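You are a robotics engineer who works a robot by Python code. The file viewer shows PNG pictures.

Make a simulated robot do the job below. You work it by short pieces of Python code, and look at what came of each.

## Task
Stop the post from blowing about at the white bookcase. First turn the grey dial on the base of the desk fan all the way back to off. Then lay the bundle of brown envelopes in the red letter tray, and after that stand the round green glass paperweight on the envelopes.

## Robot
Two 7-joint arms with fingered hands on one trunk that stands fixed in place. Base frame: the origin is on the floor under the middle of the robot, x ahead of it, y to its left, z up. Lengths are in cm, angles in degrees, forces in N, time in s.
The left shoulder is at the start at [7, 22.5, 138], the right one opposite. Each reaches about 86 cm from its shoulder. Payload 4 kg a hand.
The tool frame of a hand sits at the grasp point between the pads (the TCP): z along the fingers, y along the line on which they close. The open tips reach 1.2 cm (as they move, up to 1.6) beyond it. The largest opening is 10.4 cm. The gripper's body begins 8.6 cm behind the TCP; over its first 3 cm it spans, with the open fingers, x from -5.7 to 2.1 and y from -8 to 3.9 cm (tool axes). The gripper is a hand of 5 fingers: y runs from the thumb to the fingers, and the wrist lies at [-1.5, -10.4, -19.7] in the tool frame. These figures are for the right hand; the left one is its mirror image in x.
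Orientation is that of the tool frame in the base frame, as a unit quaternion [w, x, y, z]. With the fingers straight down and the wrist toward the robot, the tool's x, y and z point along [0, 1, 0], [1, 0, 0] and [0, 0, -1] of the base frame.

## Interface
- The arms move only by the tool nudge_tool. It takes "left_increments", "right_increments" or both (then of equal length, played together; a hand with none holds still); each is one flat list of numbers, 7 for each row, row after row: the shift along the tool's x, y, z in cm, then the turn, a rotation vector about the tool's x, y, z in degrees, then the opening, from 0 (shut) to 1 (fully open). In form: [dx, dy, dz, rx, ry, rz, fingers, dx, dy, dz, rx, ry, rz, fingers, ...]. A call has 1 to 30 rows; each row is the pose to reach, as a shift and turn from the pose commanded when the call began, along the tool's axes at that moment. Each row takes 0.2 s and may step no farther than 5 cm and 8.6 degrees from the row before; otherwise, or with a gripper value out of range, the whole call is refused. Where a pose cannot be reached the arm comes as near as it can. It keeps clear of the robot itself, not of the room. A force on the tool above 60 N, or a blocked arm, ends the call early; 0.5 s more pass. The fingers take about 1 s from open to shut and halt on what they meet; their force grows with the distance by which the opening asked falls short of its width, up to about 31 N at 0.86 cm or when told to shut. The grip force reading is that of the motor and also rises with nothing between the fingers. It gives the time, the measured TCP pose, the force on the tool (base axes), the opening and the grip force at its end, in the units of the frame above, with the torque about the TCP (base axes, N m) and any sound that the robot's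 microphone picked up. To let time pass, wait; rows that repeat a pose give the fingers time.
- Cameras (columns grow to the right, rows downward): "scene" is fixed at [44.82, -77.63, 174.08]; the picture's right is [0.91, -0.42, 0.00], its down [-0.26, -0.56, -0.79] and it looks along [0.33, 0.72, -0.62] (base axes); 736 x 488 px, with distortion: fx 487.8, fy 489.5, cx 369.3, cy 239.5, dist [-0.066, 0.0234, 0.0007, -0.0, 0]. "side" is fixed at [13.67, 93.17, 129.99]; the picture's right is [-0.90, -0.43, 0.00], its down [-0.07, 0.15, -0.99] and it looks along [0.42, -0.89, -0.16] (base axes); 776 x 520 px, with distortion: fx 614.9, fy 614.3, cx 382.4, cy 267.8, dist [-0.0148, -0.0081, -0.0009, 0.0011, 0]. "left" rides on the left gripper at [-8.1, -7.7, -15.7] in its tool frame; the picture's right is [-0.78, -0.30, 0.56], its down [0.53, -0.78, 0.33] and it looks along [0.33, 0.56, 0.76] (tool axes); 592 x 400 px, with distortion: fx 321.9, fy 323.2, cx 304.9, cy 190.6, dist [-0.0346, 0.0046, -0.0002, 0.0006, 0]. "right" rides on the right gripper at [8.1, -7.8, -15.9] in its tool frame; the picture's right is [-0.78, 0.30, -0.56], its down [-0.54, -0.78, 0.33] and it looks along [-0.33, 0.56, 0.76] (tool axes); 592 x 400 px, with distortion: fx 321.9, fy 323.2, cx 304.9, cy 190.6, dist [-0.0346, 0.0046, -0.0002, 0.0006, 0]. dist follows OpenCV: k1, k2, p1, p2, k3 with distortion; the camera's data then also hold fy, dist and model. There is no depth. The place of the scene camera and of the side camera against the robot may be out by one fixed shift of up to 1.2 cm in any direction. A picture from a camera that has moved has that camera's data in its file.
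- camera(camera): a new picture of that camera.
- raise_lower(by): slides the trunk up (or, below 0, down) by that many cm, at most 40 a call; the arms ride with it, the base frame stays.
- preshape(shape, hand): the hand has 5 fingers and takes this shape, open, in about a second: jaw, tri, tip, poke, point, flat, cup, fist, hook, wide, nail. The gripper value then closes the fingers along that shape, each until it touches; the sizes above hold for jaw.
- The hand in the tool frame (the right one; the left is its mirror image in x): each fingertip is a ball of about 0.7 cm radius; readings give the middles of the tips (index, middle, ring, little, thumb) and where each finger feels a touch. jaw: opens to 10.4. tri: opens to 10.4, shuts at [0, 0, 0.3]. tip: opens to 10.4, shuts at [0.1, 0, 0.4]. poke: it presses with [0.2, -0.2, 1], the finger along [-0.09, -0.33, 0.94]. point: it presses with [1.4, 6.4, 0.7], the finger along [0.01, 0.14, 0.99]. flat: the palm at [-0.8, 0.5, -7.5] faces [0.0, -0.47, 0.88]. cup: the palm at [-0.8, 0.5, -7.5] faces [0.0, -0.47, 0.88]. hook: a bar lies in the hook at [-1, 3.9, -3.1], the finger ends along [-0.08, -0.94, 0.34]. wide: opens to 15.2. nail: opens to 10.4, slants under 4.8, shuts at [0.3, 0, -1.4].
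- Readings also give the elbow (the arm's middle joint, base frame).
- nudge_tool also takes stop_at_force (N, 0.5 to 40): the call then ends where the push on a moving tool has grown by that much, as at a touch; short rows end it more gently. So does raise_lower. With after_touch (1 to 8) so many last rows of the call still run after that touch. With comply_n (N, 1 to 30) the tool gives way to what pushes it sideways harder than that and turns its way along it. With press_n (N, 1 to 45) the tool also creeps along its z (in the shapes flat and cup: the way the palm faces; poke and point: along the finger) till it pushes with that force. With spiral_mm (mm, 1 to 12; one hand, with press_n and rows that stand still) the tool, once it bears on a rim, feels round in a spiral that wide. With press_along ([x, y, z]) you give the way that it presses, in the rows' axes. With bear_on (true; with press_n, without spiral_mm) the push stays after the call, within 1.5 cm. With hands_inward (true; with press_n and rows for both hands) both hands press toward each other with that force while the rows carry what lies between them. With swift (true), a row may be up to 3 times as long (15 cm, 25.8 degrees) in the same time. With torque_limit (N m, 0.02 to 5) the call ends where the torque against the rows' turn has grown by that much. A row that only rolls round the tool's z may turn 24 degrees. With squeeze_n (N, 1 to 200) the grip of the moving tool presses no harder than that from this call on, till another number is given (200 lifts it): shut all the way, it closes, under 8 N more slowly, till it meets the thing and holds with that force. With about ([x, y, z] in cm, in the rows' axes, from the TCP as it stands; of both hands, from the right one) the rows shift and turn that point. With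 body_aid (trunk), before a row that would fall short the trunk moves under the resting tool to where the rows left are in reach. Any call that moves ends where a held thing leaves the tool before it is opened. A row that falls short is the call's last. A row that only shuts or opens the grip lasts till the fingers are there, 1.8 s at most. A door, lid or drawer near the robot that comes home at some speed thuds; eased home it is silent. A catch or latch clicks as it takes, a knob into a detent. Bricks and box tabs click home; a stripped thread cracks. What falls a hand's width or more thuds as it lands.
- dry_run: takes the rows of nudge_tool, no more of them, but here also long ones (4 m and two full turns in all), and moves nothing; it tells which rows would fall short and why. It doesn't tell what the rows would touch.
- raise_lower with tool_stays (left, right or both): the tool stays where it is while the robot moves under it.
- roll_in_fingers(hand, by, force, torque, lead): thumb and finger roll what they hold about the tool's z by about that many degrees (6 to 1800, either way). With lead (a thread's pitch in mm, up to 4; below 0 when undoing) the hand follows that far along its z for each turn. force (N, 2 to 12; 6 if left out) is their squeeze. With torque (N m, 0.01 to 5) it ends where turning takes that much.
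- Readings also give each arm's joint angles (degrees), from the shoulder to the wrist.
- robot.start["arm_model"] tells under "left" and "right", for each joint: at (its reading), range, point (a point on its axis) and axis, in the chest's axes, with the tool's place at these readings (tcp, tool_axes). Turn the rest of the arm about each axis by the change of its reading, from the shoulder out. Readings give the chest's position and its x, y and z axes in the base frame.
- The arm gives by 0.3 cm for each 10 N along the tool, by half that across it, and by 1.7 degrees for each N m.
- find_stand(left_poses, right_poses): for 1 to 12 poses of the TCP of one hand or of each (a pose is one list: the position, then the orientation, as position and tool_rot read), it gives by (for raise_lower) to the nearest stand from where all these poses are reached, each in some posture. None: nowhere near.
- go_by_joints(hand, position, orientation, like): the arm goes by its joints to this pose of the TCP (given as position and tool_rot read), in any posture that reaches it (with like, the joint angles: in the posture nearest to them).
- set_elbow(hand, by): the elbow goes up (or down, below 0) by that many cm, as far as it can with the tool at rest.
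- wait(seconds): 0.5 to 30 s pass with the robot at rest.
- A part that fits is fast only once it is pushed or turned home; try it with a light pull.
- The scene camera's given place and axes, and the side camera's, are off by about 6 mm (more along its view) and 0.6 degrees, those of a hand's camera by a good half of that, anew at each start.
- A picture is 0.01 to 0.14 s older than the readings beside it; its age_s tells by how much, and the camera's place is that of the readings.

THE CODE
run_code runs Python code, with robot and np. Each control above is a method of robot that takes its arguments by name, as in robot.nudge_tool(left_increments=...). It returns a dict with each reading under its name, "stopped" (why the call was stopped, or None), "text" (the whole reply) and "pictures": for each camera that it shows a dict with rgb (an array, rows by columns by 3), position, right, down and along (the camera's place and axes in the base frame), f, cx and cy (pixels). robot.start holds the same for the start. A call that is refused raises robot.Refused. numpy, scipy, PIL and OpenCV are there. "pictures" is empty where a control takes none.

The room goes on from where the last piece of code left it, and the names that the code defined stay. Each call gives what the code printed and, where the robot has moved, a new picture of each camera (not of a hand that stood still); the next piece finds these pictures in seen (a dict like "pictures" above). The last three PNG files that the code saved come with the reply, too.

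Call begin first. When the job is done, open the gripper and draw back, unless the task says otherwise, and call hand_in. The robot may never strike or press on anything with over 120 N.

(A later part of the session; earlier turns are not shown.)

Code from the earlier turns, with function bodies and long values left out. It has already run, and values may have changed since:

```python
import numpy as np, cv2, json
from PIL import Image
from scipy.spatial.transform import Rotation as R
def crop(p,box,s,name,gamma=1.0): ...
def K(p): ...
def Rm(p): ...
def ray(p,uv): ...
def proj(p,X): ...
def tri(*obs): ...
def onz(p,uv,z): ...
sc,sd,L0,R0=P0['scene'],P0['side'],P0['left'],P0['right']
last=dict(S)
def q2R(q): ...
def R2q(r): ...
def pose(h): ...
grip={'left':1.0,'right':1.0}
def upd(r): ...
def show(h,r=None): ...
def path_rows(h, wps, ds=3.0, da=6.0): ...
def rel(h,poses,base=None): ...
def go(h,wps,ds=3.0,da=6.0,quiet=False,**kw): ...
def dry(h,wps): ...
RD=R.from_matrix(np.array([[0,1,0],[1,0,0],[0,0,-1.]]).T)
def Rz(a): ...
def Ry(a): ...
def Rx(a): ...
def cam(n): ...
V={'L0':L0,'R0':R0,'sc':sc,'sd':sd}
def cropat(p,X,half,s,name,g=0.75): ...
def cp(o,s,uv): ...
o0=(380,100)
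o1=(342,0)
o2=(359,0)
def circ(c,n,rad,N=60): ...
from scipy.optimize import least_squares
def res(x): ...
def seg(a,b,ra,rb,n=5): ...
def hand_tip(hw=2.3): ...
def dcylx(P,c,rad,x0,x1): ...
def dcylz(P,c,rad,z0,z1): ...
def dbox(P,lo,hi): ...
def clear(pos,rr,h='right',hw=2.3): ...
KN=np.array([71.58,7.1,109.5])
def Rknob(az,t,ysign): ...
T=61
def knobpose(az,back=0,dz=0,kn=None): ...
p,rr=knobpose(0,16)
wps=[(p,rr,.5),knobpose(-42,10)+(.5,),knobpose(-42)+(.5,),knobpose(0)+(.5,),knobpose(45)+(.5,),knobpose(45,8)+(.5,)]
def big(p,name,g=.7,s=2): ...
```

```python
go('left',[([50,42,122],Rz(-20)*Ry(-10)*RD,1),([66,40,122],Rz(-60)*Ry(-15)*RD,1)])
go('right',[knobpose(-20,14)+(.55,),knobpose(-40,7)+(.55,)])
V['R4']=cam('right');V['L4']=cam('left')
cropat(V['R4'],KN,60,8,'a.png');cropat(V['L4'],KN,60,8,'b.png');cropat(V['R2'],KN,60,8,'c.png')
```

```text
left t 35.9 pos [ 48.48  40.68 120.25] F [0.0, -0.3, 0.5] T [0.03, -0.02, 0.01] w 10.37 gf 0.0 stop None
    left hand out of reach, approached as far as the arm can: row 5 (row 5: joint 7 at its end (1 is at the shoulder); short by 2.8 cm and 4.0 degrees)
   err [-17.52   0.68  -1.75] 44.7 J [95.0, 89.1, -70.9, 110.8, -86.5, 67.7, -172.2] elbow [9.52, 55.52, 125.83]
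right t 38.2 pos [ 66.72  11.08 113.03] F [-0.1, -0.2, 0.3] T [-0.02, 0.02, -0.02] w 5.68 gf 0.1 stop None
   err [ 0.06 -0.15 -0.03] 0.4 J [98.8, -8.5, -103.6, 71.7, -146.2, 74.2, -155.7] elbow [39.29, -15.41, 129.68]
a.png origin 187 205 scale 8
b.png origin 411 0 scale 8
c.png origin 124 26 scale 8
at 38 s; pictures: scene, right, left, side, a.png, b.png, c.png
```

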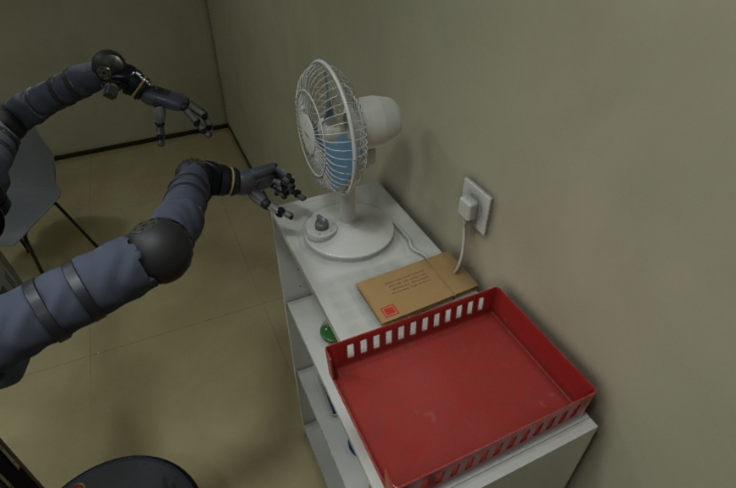

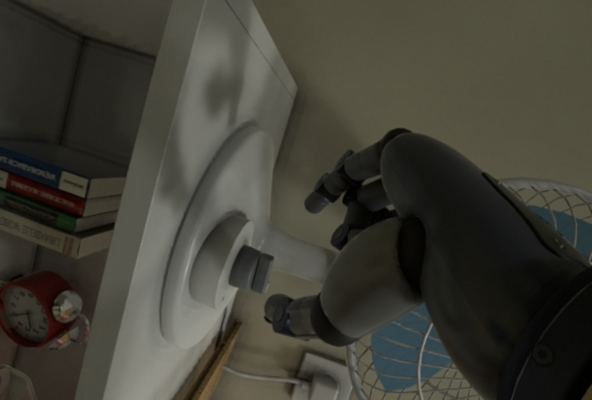

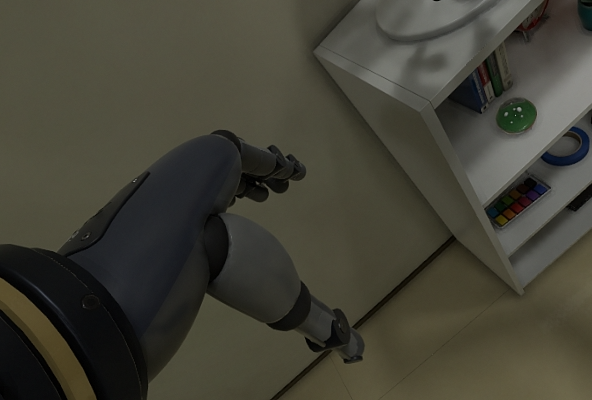

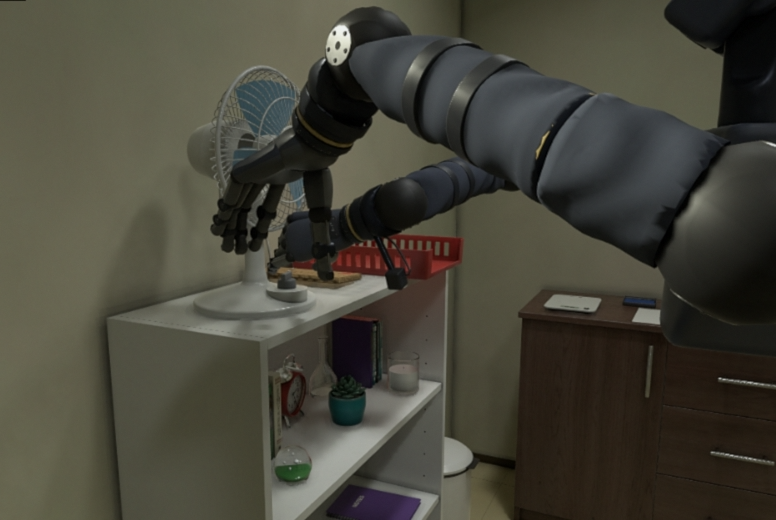

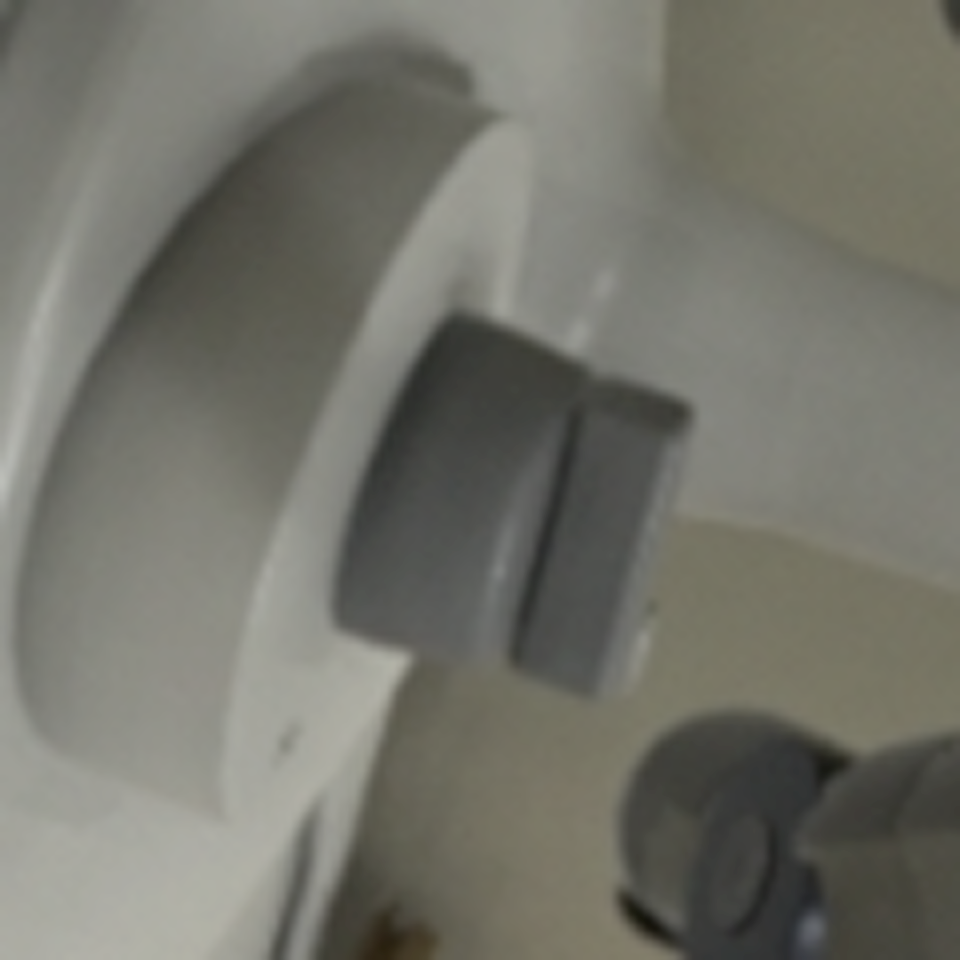

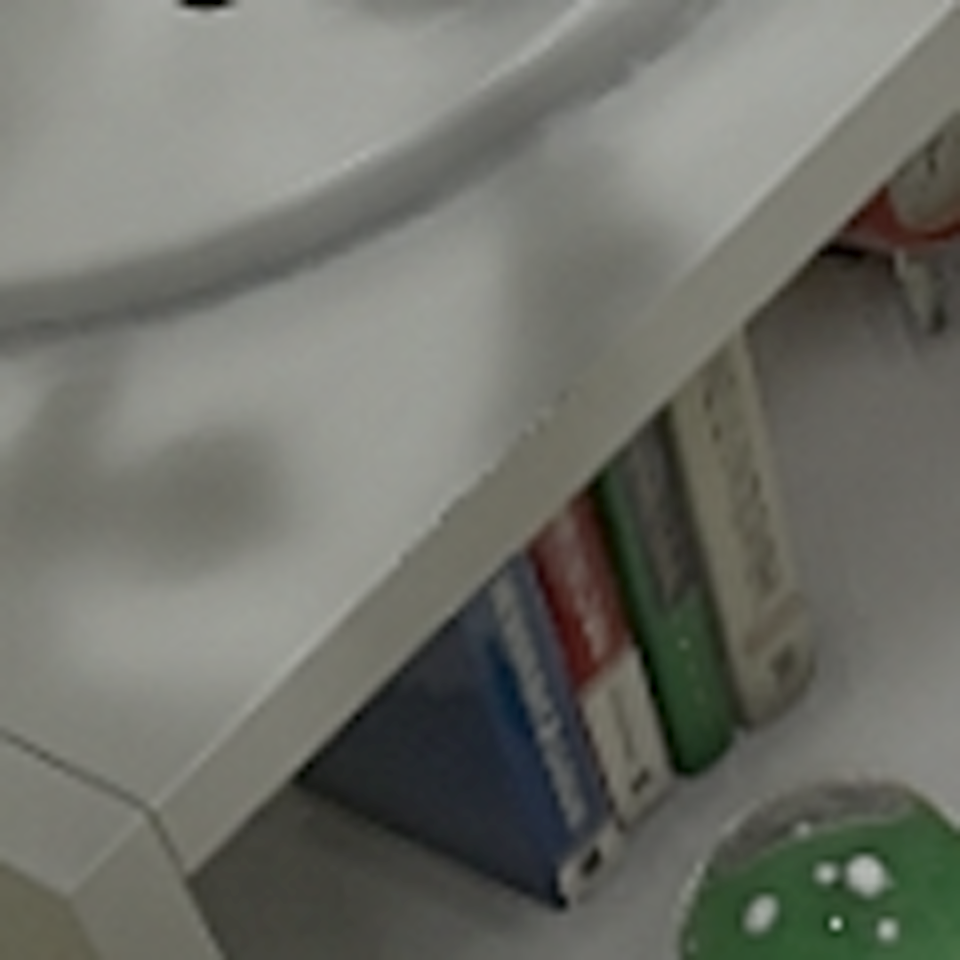

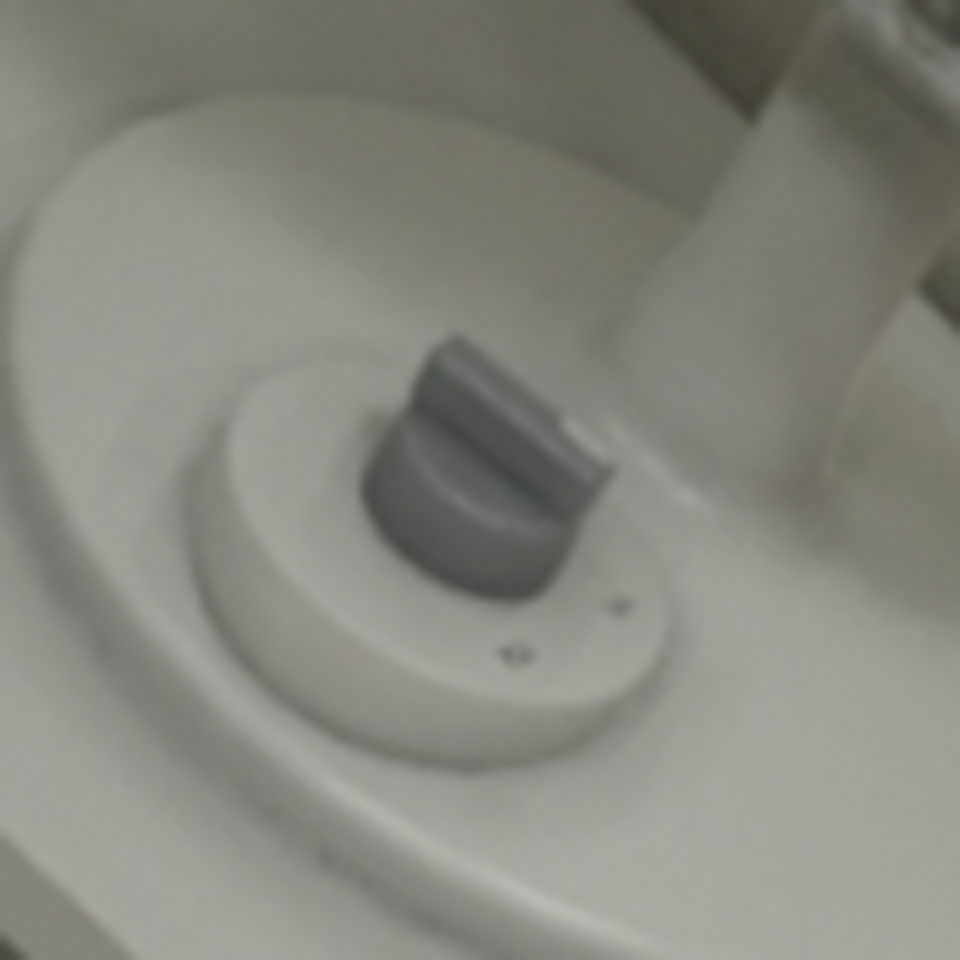

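```python
oR2=(124,26);oR3=(154,221);oR4=(187,205)
def b2(uv): return cp((0,0),2,uv)
OBS={
'tail':{'L0':cp(o0,7,(315,385)),'L1':cp(o1,8,(368,386)),'L2':cp(o2,8,(403,466)),'R2':cp(oR2,8,(447,343)),'R3':cp(oR3,8,(643,408)),'R4':cp(oR4,8,(687,425))},
'head':{'L0':cp(o0,7,(425,283)),'L1':cp(o1,8,(530,215)),'L2':cp(o2,8,(520,320)),'R2':cp(oR2,8,(603,470)),'R3':cp(oR3,8,(560,640)),'R4':cp(oR4,8,(622,692))},
'two':{'L0':cp(o0,7,(539,377)),'L1':cp(o1,8,(712,373)),'L2':cp(o2,8,(705,415)),'R2':cp(oR2,8,(516,654)),'R3':cp(oR3,8,(298,598)),'R4':cp(oR4,8,(289,741))},
'one':{'L0':cp(o0,7,(467,283)),'L1':cp(o1,8,(612,270)),'R2':cp(oR2,8,(618,605)),'R3':cp(oR3,8,(338,659))},
'cFL':{'L0':b2((728,526)),'L1':b2((632,409)),'L2':b2((762,451)),'L4':cp((411,0),8,(72,890)),'R2':b2((6,33)),'R3':(241,95),'sd':cp((180,200),3,(243,424)),'sc':cp((260,170),4,(42,150))},
'cBL':{'L1':b2((526,133)),'L4':(313,52),'R2':b2((358,8)),'R4':(297,88),'sd':(107,319),'sc':cp((260,170),4,(478,57))},
'sFL':{'L0':b2((857,558)),'L1':b2((820,493)),'L2':b2((976,644)),'R2':b2((11,372))},
'eFL':{'L0':b2((1132,164)),'R0':cp((90,0),3,(77,208)),'sc':cp((260,170),4,(388,457)),'R2':b2((558,403))},
'eFR':{'R0':cp((90,0),3,(292,352)),'sc':cp((260,170),4,(488,612)),'sd':cp((180,200),3,(542,222))},
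'eBL':{'sc':cp((260,170),4,(748,326)),'R2':b2((648,271))},
'eBR':{'sc':cp((260,170),4,(872,462)),'R0':cp((90,0),3,(454,112))},
'tBL':{'R0':cp((90,0),3,(571,134)),'sc':cp((300,260),3,(592,82)),'sd':cp((180,200),3,(335,126))},
'tBR':{'R0':cp((90,0),3,(862,384)),'sc':cp((300,260),3,(888,394)),'sd':cp((180,200),3,(490,95))},
}
def camkind(n): return {'L':'left','R':'right'}.get(n[0],{'sc':'scene','sd':'side'}.get(n[:2]))
CAL={k:np.zeros(6) for k in ('left','right','scene','side')}
def fix(p,kind,c=None):
    c=CAL[kind] if c is None else c
    M=Rm(p); u,_,vt=np.linalg.svd(M); M=u@vt; q=dict(p); q['position']=np.array(p['position'])+M@c[:3]
    M2=M@R.from_rotvec(np.radians(c[3:])).as_matrix(); q['right'],q['down'],q['along']=M2.T; return q
def BA():
    names=list(OBS); X0=np.array([tri(*[(V[v],u) for v,u in OBS[n].items()])[0] for n in names]); kinds=list(CAL)
    def res(x):
        C={k:x[6*i:6*i+6] for i,k in enumerate(kinds)}; X=x[24:].reshape(-1,3); o=[]
        F={v:fix(V[v],camkind(v),C[camkind(v)]) for v in set(v for n in names for v in OBS[n])}
        for n,P in zip(names,X):
            for v,u in OBS[n].items(): o+=list((proj(F[v],P)[0]-u)/0.8)
        for k in kinds: o+=list(C[k]/(np.array([.25,.25,.35,.3,.3,.3]) if k in('left','right') else np.array([.8,.8,1,.5,.5,.5])))
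        return np.array(o)
    s=least_squares(res,np.r_[np.zeros(24),X0.ravel()],loss='soft_l1')
    for i,k in enumerate(kinds): CAL[k]=s.x[6*i:6*i+6]; print(k,CAL[k].round(2))
    X=dict(zip(names,s.x[24:].reshape(-1,3)))
    for n in names: print(n,X[n].round(2),{v:round(float(np.linalg.norm(proj(fix(V[v],camkind(v)),X[n])[0]-u)),1) for v,u in OBS[n].items()})
    return X
LM=BA()
c=(LM['tail']+LM['head'])/2;print('centre',c)
for n in ('head','one','two'): d=LM[n]-c;print(n,np.degrees(np.arctan2(d[1],d[0])),np.hypot(d[0],d[1]))
z=onz(fix(L0,'left'),cp(o0,7,(339,302)),LM['two'][2]);d=z-c;print('zero',z,np.degrees(np.arctan2(d[1],d[0])))
p,rr=pose('right');tips=p+rr.apply(np.array(last['right_fingertips']))
im=cv2.resize((255*(V['R4']['rgb']/255.)**.6).astype(np.uint8),None,fx=4,fy=4,interpolation=cv2.INTER_CUBIC)
for P,col in ((V['R4'],(255,0,0)),(fix(V['R4'],'right'),(0,255,0))):
    for t in tips[[0,4]]:
        u=proj(P,t)[0]; cv2.circle(im,tuple(int(a) for a in (u+.5)*4),int(4*322*.78/np.linalg.norm(t-P['position'])),col,1)
Image.fromarray(im[600:1500,800:1600]).save('a.png')
```

```text
left [-0.12  0.02 -0.96 -0.27 -0.11  0.1 ]
right [-0.16  0.03  0.04  0.08  0.12 -0.33]
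scene [-0.78  0.49  0.93  0.14 -0.17 -0.31]
side [ 0.58  0.58  0.29 -0.17  0.19 -0.01]
tail [ 71.     8.49 111.12] {'L0': 1.0, 'L1': 0.5, 'L2': 0.9, 'R2': 0.3, 'R3': 1.4, 'R4': 0.7}
head [ 71.42   5.69 111.23] {'L0': 1.5, 'L1': 1.3, 'L2': 2.6, 'R2': 0.2, 'R3': 1.0, 'R4': 0.8}
two [ 69.9    4.83 108.63] {'L0': 0.3, 'L1': 0.9, 'L2': 1.4, 'R2': 0.4, 'R3': 1.6, 'R4': 0.7}
one [ 72.72   4.84 108.46] {'L0': 0.3, 'L1': 0.4, 'R2': 0.8, 'R3': 0.3}
cFL [ 63.85  24.94 104.83] {'L0': 1.3, 'L1': 1.1, 'L2': 1.5, 'L4': 0.4, 'R2': 0.8, 'R3': 0.2, 'sd': 0.3, 'sc': 0.6}
cBL [ 93.86  24.99 104.72] {'L1': 0.3, 'L4': 0.3, 'R2': 0.6, 'R4': 1.2, 'sd': 0.3, 'sc': 2.0}
sFL [64.58 23.12 71.7 ] {'L0': 0.7, 'L1': 1.0, 'L2': 0.4, 'R2': 0.2}
eFL [ 71.37 -11.3  106.77] {'L0': 0.2, 'R0': 0.5, 'sc': 1.3, 'R2': 0.9}
eFR [ 72.09 -22.09 106.12] {'R0': 0.3, 'sc': 0.6, 'sd': 0.8}
eBL [ 92.95 -10.44 107.31] {'sc': 0.1, 'R2': 0.1}
eBR [ 93.93 -20.95 106.11] {'sc': 0.2, 'R0': 0.2}
tBL [ 93.01 -27.25 111.28] {'R0': 0.2, 'sc': 0.2, 'sd': 0.0}
tBR [ 93.09 -52.08 111.26] {'R0': 0.6, 'sc': 0.2, 'sd': 0.7}
centre [ 71.20730945   7.09027944 111.17710724]
head -81.48757819539915 1.4139921599798329
one -56.05194858294358 2.7074966223463246
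two -120.04719585329343 2.6084001265293577
zero [ 73.92   7.04 108.63] -1.0618498760434365
at 38 s; pictures: a.png
```

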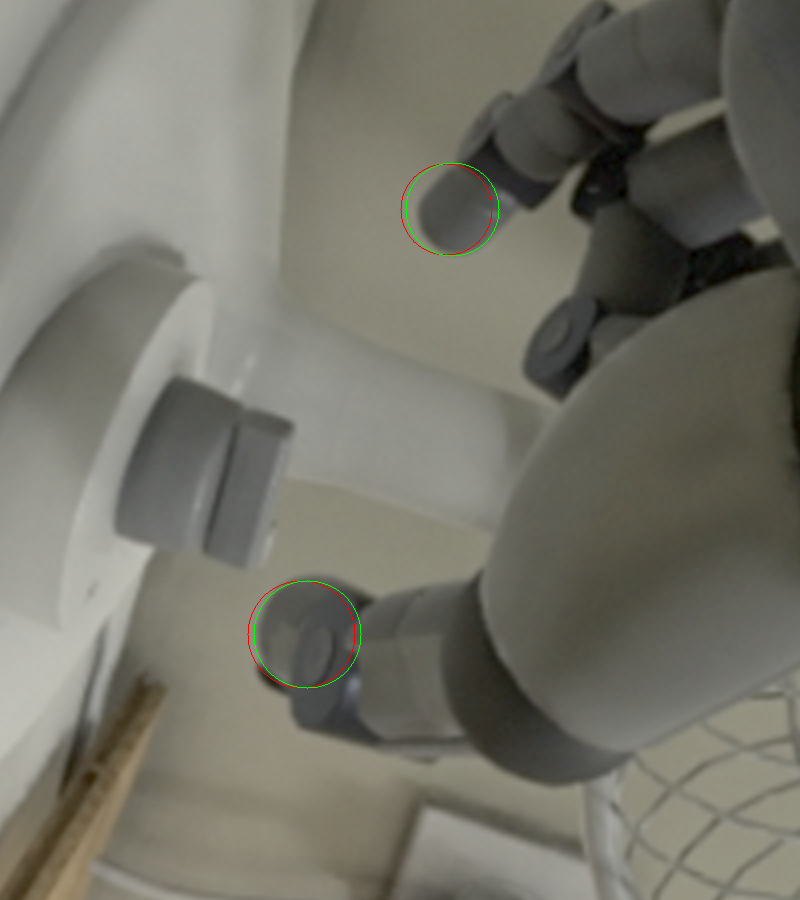

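```python
KN=np.array([71.25,7.1,109.55])
go('right',[knobpose(-42,3,0.5)+(.55,)],ds=2,stop_at_force=4)
go('right',[knobpose(-42,0,0)+(.55,)],ds=0.6,stop_at_force=3)
print(last['text'])
def tipsW(h): p,rr=pose(h); return (p+rr.apply(np.array(last[h+'_fingertips']))).round(2)
print(tipsW('right'))
a=cam('right');cropat(a,KN,90,5,'a.png',.6)
a=cam('scene');cropat(a,KN,60,8,'b.png',.7)
```

```text
right t 42.1 pos [ 69.02   9.18 111.75] F [0.2, 0.7, 0.4] T [-0.02, -0.01, -0.02] w 5.68 gf 0.1 stop None
   err [-0.05  0.12  0.08] 0.2 J [94.5, -6.9, -101.3, 68.5, -150.4, 72.8, -158.3] elbow [39.31, -16.54, 127.5]
right t 44.0 pos [ 71.06   7.25 109.54] F [0.3, -0.2, -0.2] T [-0.02, -0.01, -0.02] w 5.68 gf 0.1 stop None
   err [ 0.04 -0.05 -0.18] 0.4 J [92.7, -5.3, -103.1, 66.1, -151.6, 69.1, -158.1] elbow [39.66, -17.46, 126.17]
clock: 44.0
left_position: [48.41, 40.86, 120.21]
left_tool_rot: [0.057, 0.796, 0.602, 0.039]
left_wrist_force: [-0.5, 0.6, -0.1]
left_ft_torque: [-0.01, -0.02, -0.03]
left_grip_width: 10.37
left_gripper_force: 0.0
left_shape: jaw
left_fingertips: [[-0.59, 5.84, 0.32], [1.11, 5.88, 0.39], [2.81, 6.05, 0.01], [4.26, 5.68, -1.95], [0.06, -5.91, 0.15]]
left_joint angles: [95.2, 89.1, -70.9, 110.8, -86.5, 67.8, -172.1]
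left_elbow: [9.34, 55.54, 125.88]
right_position: [71.06, 7.25, 109.54]
right_tool_rot: [0.473, 0.309, 0.804, -0.185]
right_wrist_force: [0.3, -0.2, -0.2]
right_ft_torque: [-0.02, -0.01, -0.02]
right_grip_width: 5.68
right_gripper_force: 0.1
right_shape: tip
right_fingertips: [[0.08, 3.57, 0.34], [-0.94, -0.4, -4.7], [-2.42, -0.7, -5.49], [-3.58, -0.78, -6.22], [0.02, -3.62, 0.27]]
right_joint angles: [92.7, -5.3, -103.1, 66.1, -151.6, 69.1, -158.1]
right_elbow: [39.66, -17.46, 126.17]
right joints allow a turn about the tool's z of: [50.0, -10.0]
trunk travel left (down, up): [-74.8, 19.2]
chest position: [-0.01, 0.02, 125.17]
chest axes: [[1.0, 0.0, -0.0002], [0.0, 1.0, -0.0002], [0.0002, 0.0002, 1.0]]
[[ 73.65   9.72 109.29]
 [ 68.09   9.42 112.64]
 [ 67.92   9.19 114.32]
 [ 67.81   9.19 115.69]
 [ 68.79   4.42 109.41]]
a.png origin 210 158 scale 5
b.png origin 257 164 scale 8
at 44 s; pictures: scene, right, side, a.png, b.png
```

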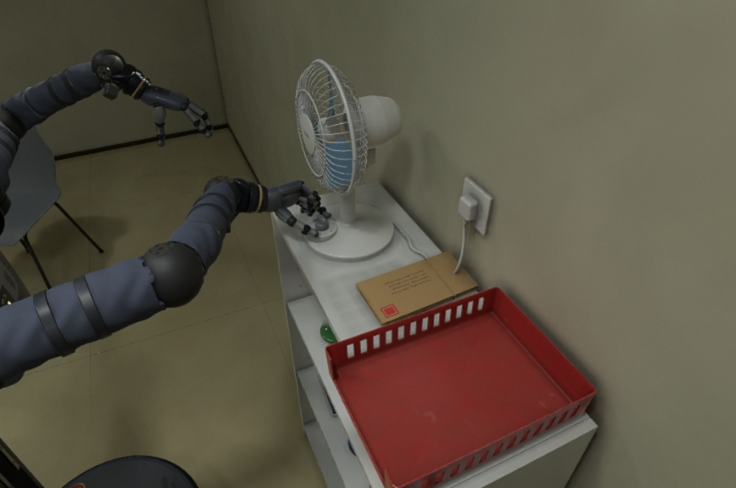

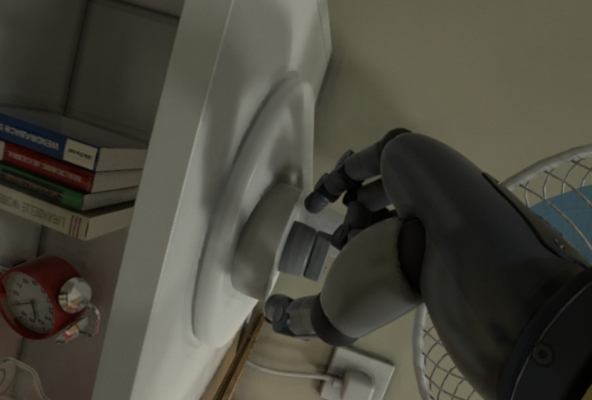

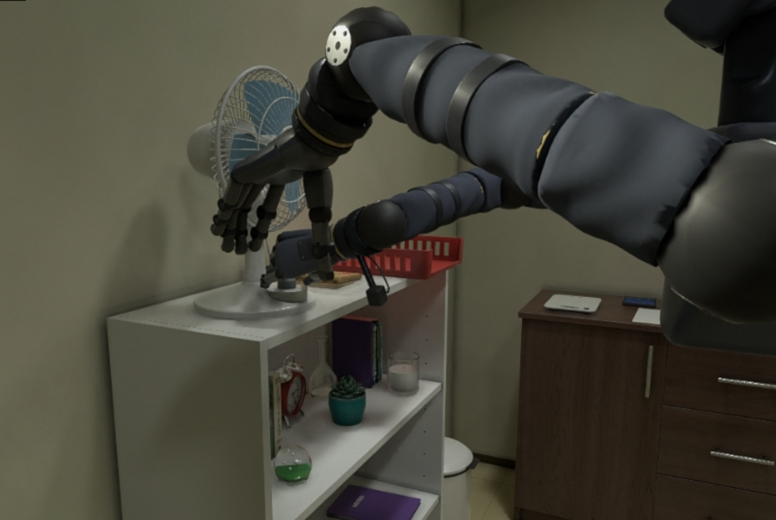

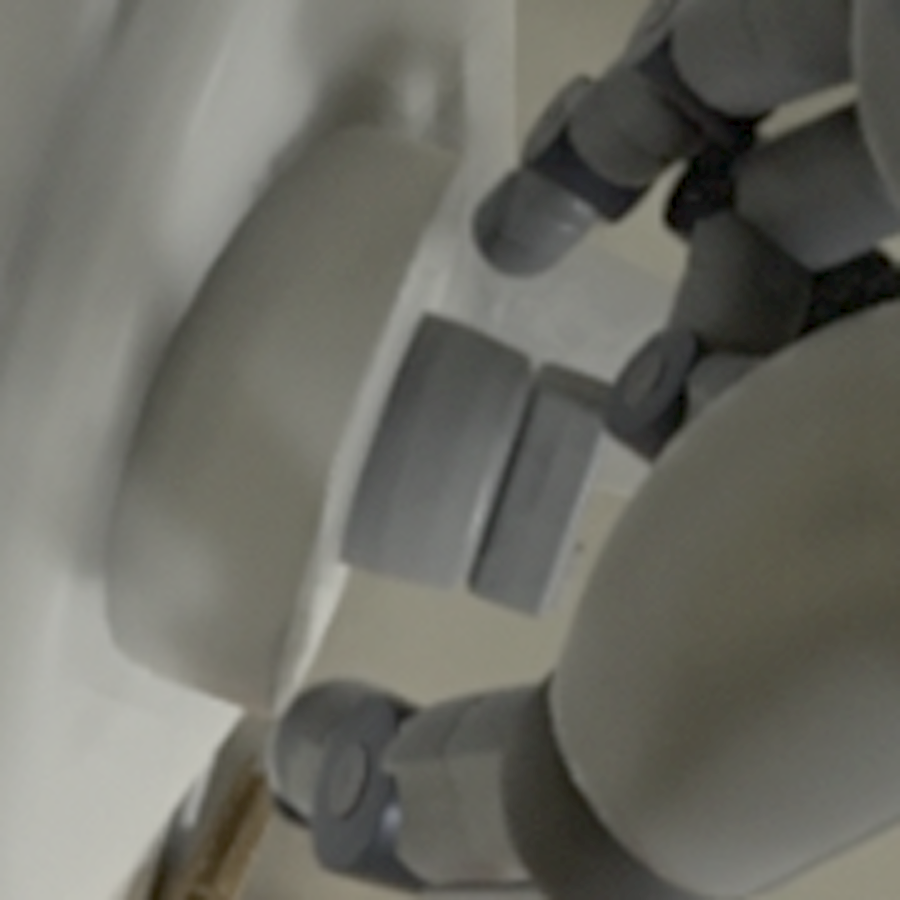

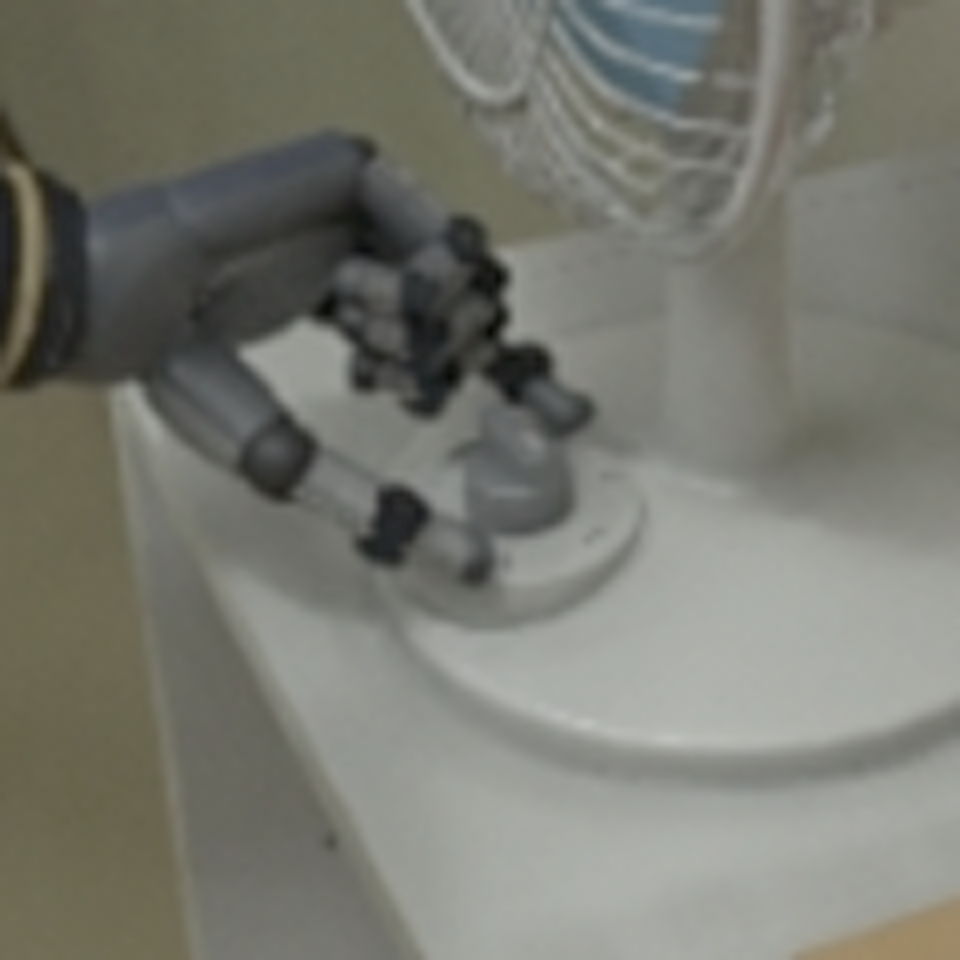

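```python
p,rr=knobpose(-42,-0.05,0.05)
go('right',[(p,rr,.55)])
p,rr=pose('right')
r=upd(robot.nudge_tool(right_increments=rel('right',[(p,rr,g) for g in (.45,.38,.3,.2,.1,0,0,0)]),squeeze_n=10));grip['right']=0
show('right',r);print(tipsW('right'),last['right_fingertips'])
a=cam('right');cropat(a,KN,90,5,'a.png',.6)
```

```text
right t 47.0 pos [ 71.05   7.25 109.84] F [0.3, 0.5, -0.2] T [-0.01, -0.01, -0.02] w 5.68 gf 0.0 stop None
   err [-0.01 -0.03  0.09] 0.2 J [92.9, -5.3, -103.0, 66.1, -151.5, 69.1, -158.3] elbow [39.6, -17.27, 126.2]
right t 50.2 pos [ 71.06   7.27 109.84] F [1.1, 0.5, 0.3] T [-0.04, 0.0, 0.0] w 2.69 gf 9.7 stop None
    right_touch: [[-0.01, 1.46, 0.46], -, -, -, [-0.03, -1.58, 0.3]]
[[ 72.58   8.47 109.66]
 [ 67.43  10.22 113.41]
 [ 67.38   9.84 115.11]
 [ 67.34   9.7  116.29]
 [ 69.92   5.48 109.75]] [[0.0, 1.91, 0.36], [-0.87, -0.27, -5.81], [-2.47, -0.59, -6.44], [-3.53, -0.73, -6.96], [-0.08, -2.09, 0.36]]
a.png origin 206 159 scale 5
at 50 s; pictures: scene, right, side, a.png
```

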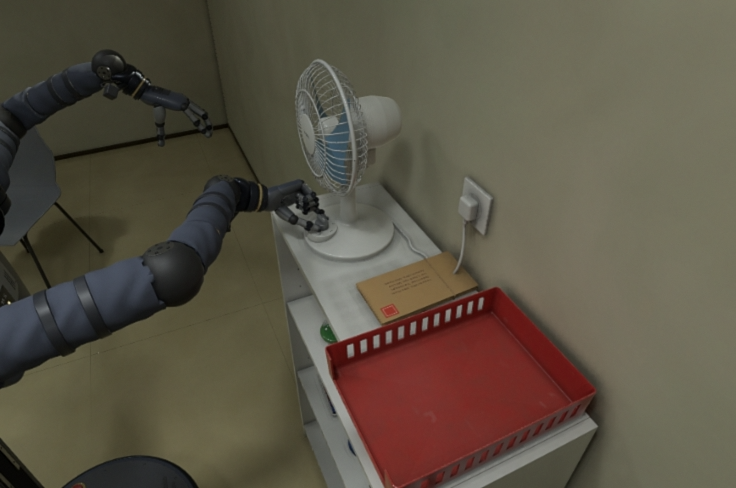

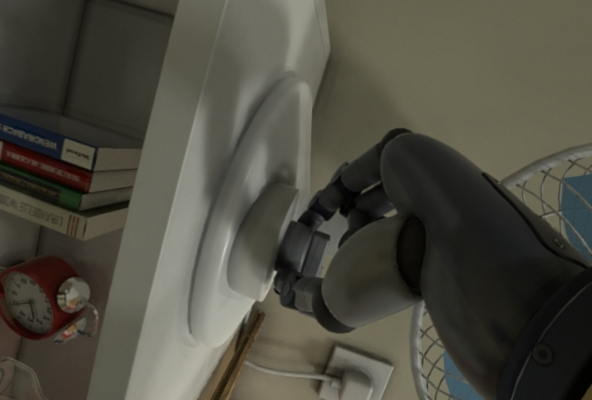

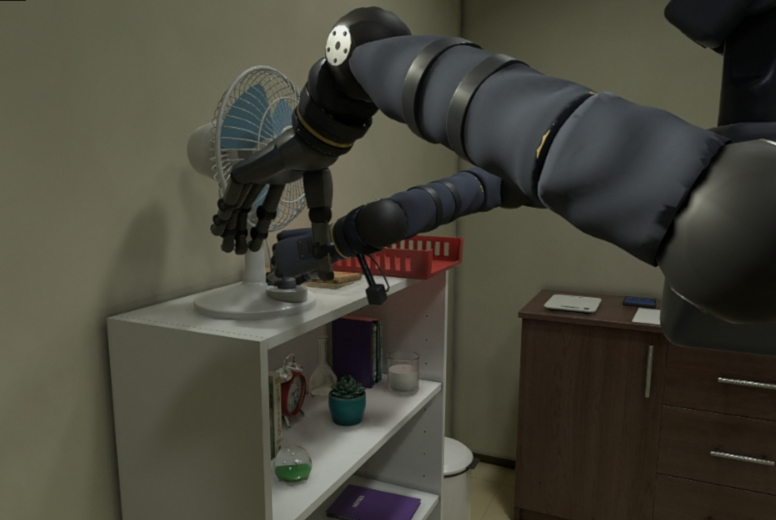

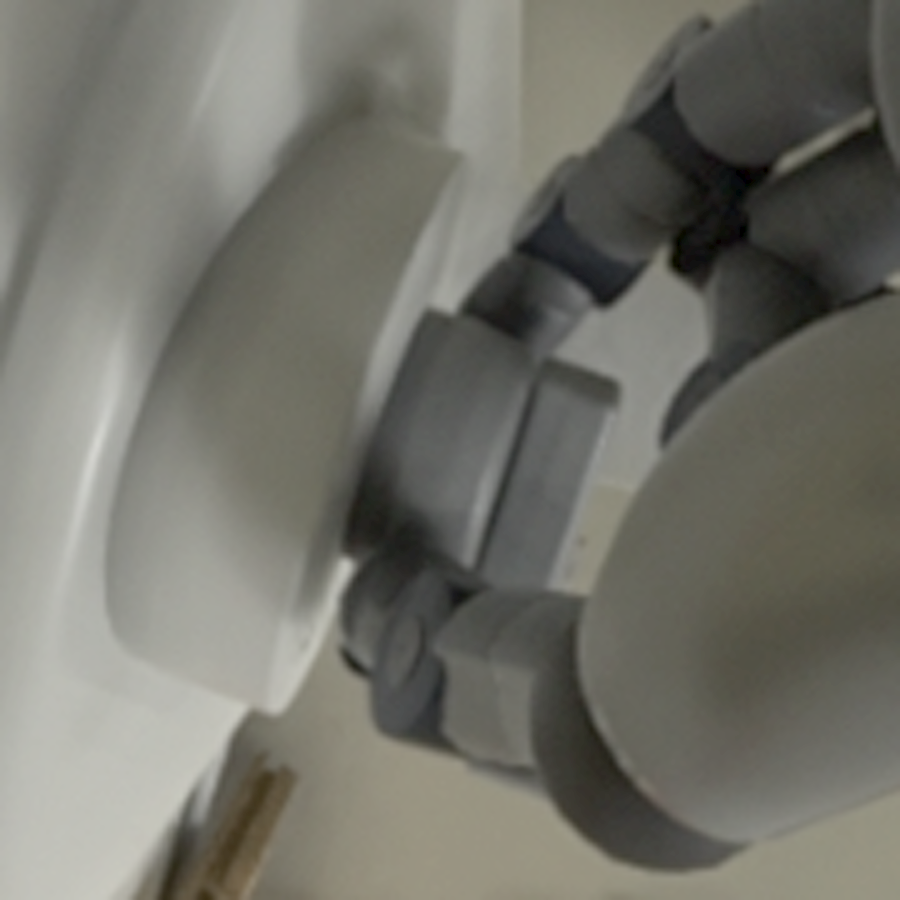

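```python
AX=np.array([71.25,7.0,109.7]); pk,rk=pose('right')
def turnpose(a): return AX+Rz(a).apply(pk-AX),Rz(a)*rk
def turn(a0,a1,step=2.5,**kw):
    n=int(np.ceil(abs(a1-a0)/step)); ps=[turnpose(a)+(0,) for a in np.linspace(a0,a1,n+1)[1:]]
    r=upd(robot.nudge_tool(right_increments=rel('right',ps,base=turnpose(a0)),**kw)); show('right',r)
    print('turned',np.degrees((pose('right')[1]*rk.inv()).as_rotvec()).round(1),tipsW('right')[[0,4]],last['right_joint angles']); return r
r=turn(0,30,torque_limit=0.35)
a=cam('right');cropat(a,KN,90,5,'a.png',.6)
a=cam('scene');cropat(a,KN,60,8,'b.png',.7)
```

```text
right t 55.1 pos [ 70.94   7.06 109.86] F [2.5, 1.1, 0.5] T [0.03, -0.01, 0.03] w 2.72 gf 10.1 stop None
    right_touch: [[-0.02, 1.5, 0.43], -, -, -, [-0.04, -1.49, 0.3]]
    heard: click
turned [ 0.3 -0.3 30.4] [[ 71.64   8.87 109.69]
 [ 70.73   5.11 109.76]] [101.0, 9.4, -114.0, 81.7, -154.1, 36.0, -158.3]
a.png origin 205 161 scale 5
b.png origin 257 164 scale 8
at 56 s; pictures: scene, right, side, a.png, b.png
```

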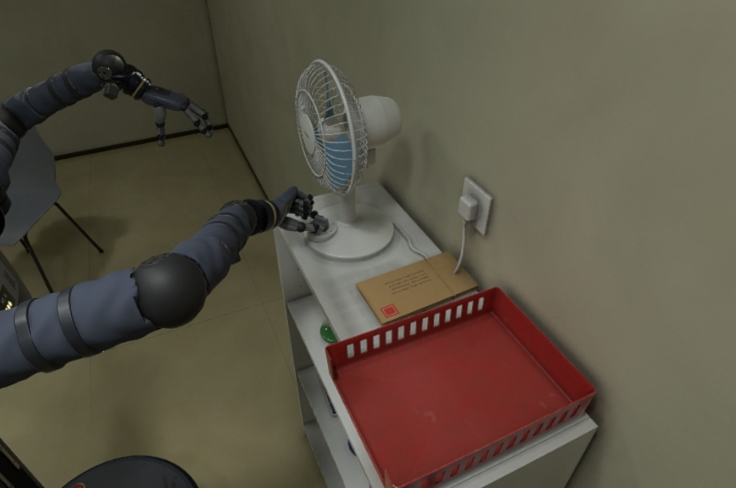

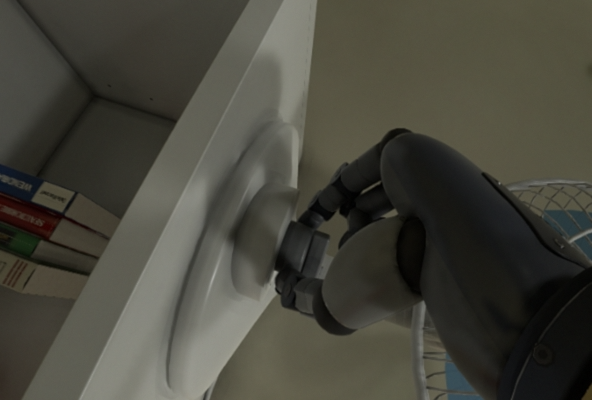

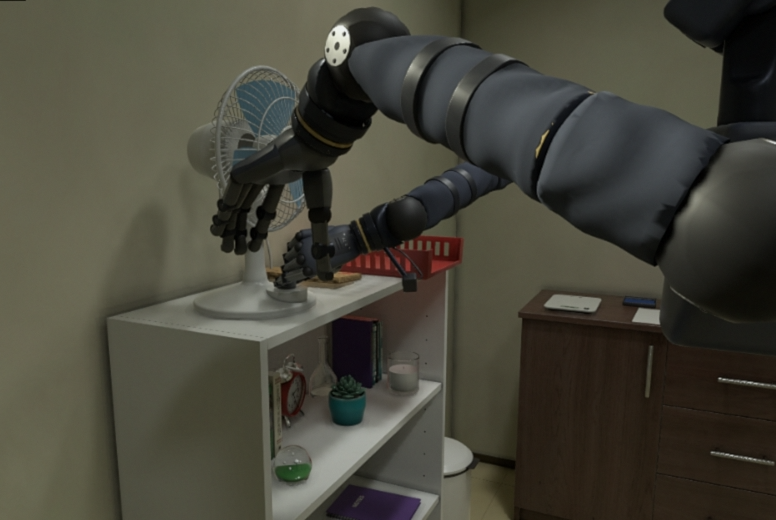

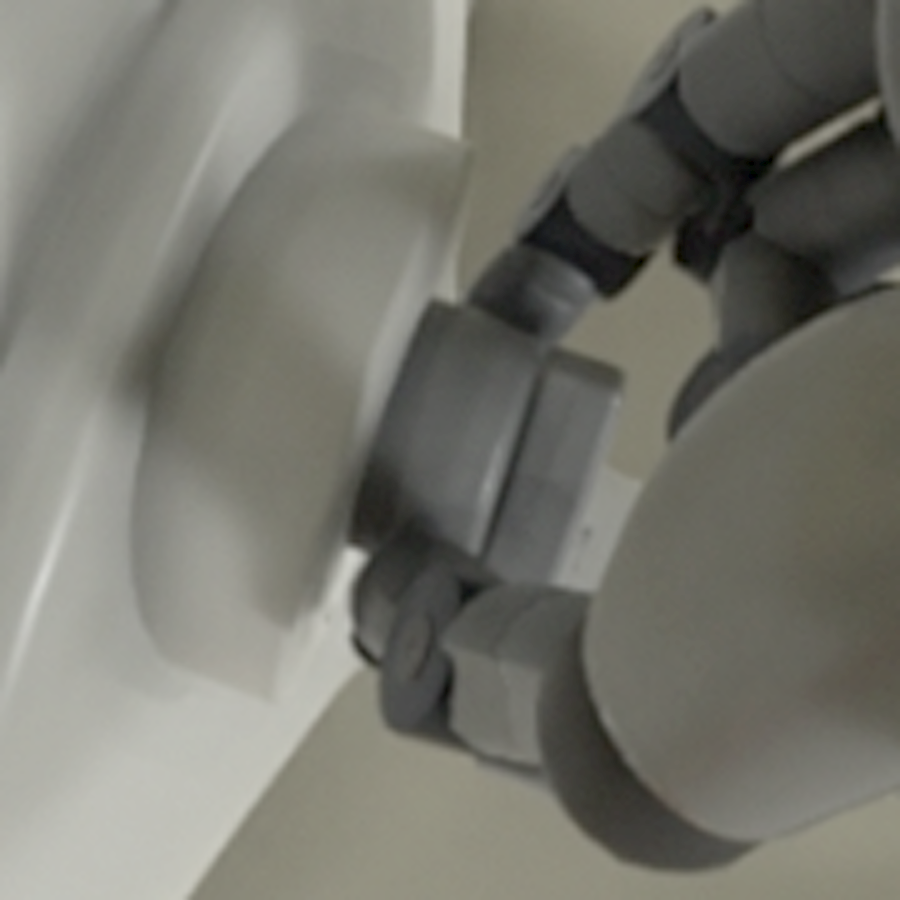

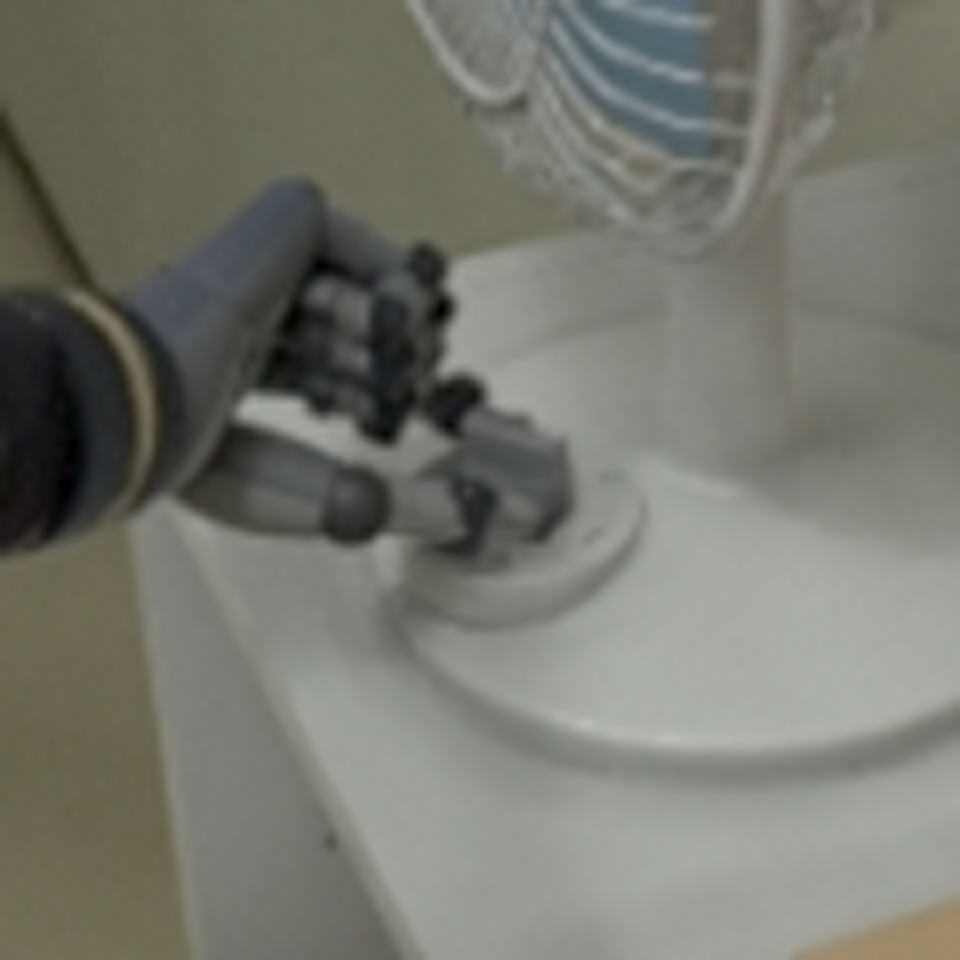

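```python
r=turn(30,55,torque_limit=0.3)
if not r['stopped'] and np.linalg.norm(r['right_wrist_force'])<6:
    r=turn(55,74,torque_limit=0.3)
a=cam('right');cropat(a,KN,90,5,'a.png',.6)
a=cam('scene');cropat(a,KN,60,8,'b.png',.7)
```

```text
right t 60.0 pos [ 70.86   7.03 109.98] F [0.2, 0.6, 0.3] T [0.0, -0.01, -0.04] w 2.67 gf 10.4 stop None
    right_touch: [[0.03, 1.52, 0.45], -, -, -, [-0.03, -1.45, 0.31]]
turned [ 0.4 -0.4 55.3] [[ 70.73   8.96 109.82]
 [ 71.53   5.07 109.83]] [103.5, 15.1, -120.6, 76.9, -155.0, 0.4, -166.3]
right t 62.0 pos [ 70.97   6.9  109.84] F [2.0, 0.3, 0.4] T [0.0, 0.02, -0.01] w 2.68 gf 10.0 stop None
    right_touch: [[-0.05, 1.41, 0.48], -, -, -, [0.01, -1.63, 0.41]]
turned [ 0.5 -0.5 74.2] [[ 70.22   8.69 109.68]
 [ 72.24   5.27 109.69]] [102.8, 13.0, -125.7, 62.7, -159.3, -30.0, -167.1]
a.png origin 206 160 scale 5
b.png origin 257 164 scale 8
at 62 s; pictures: scene, right, side, a.png, b.png
```

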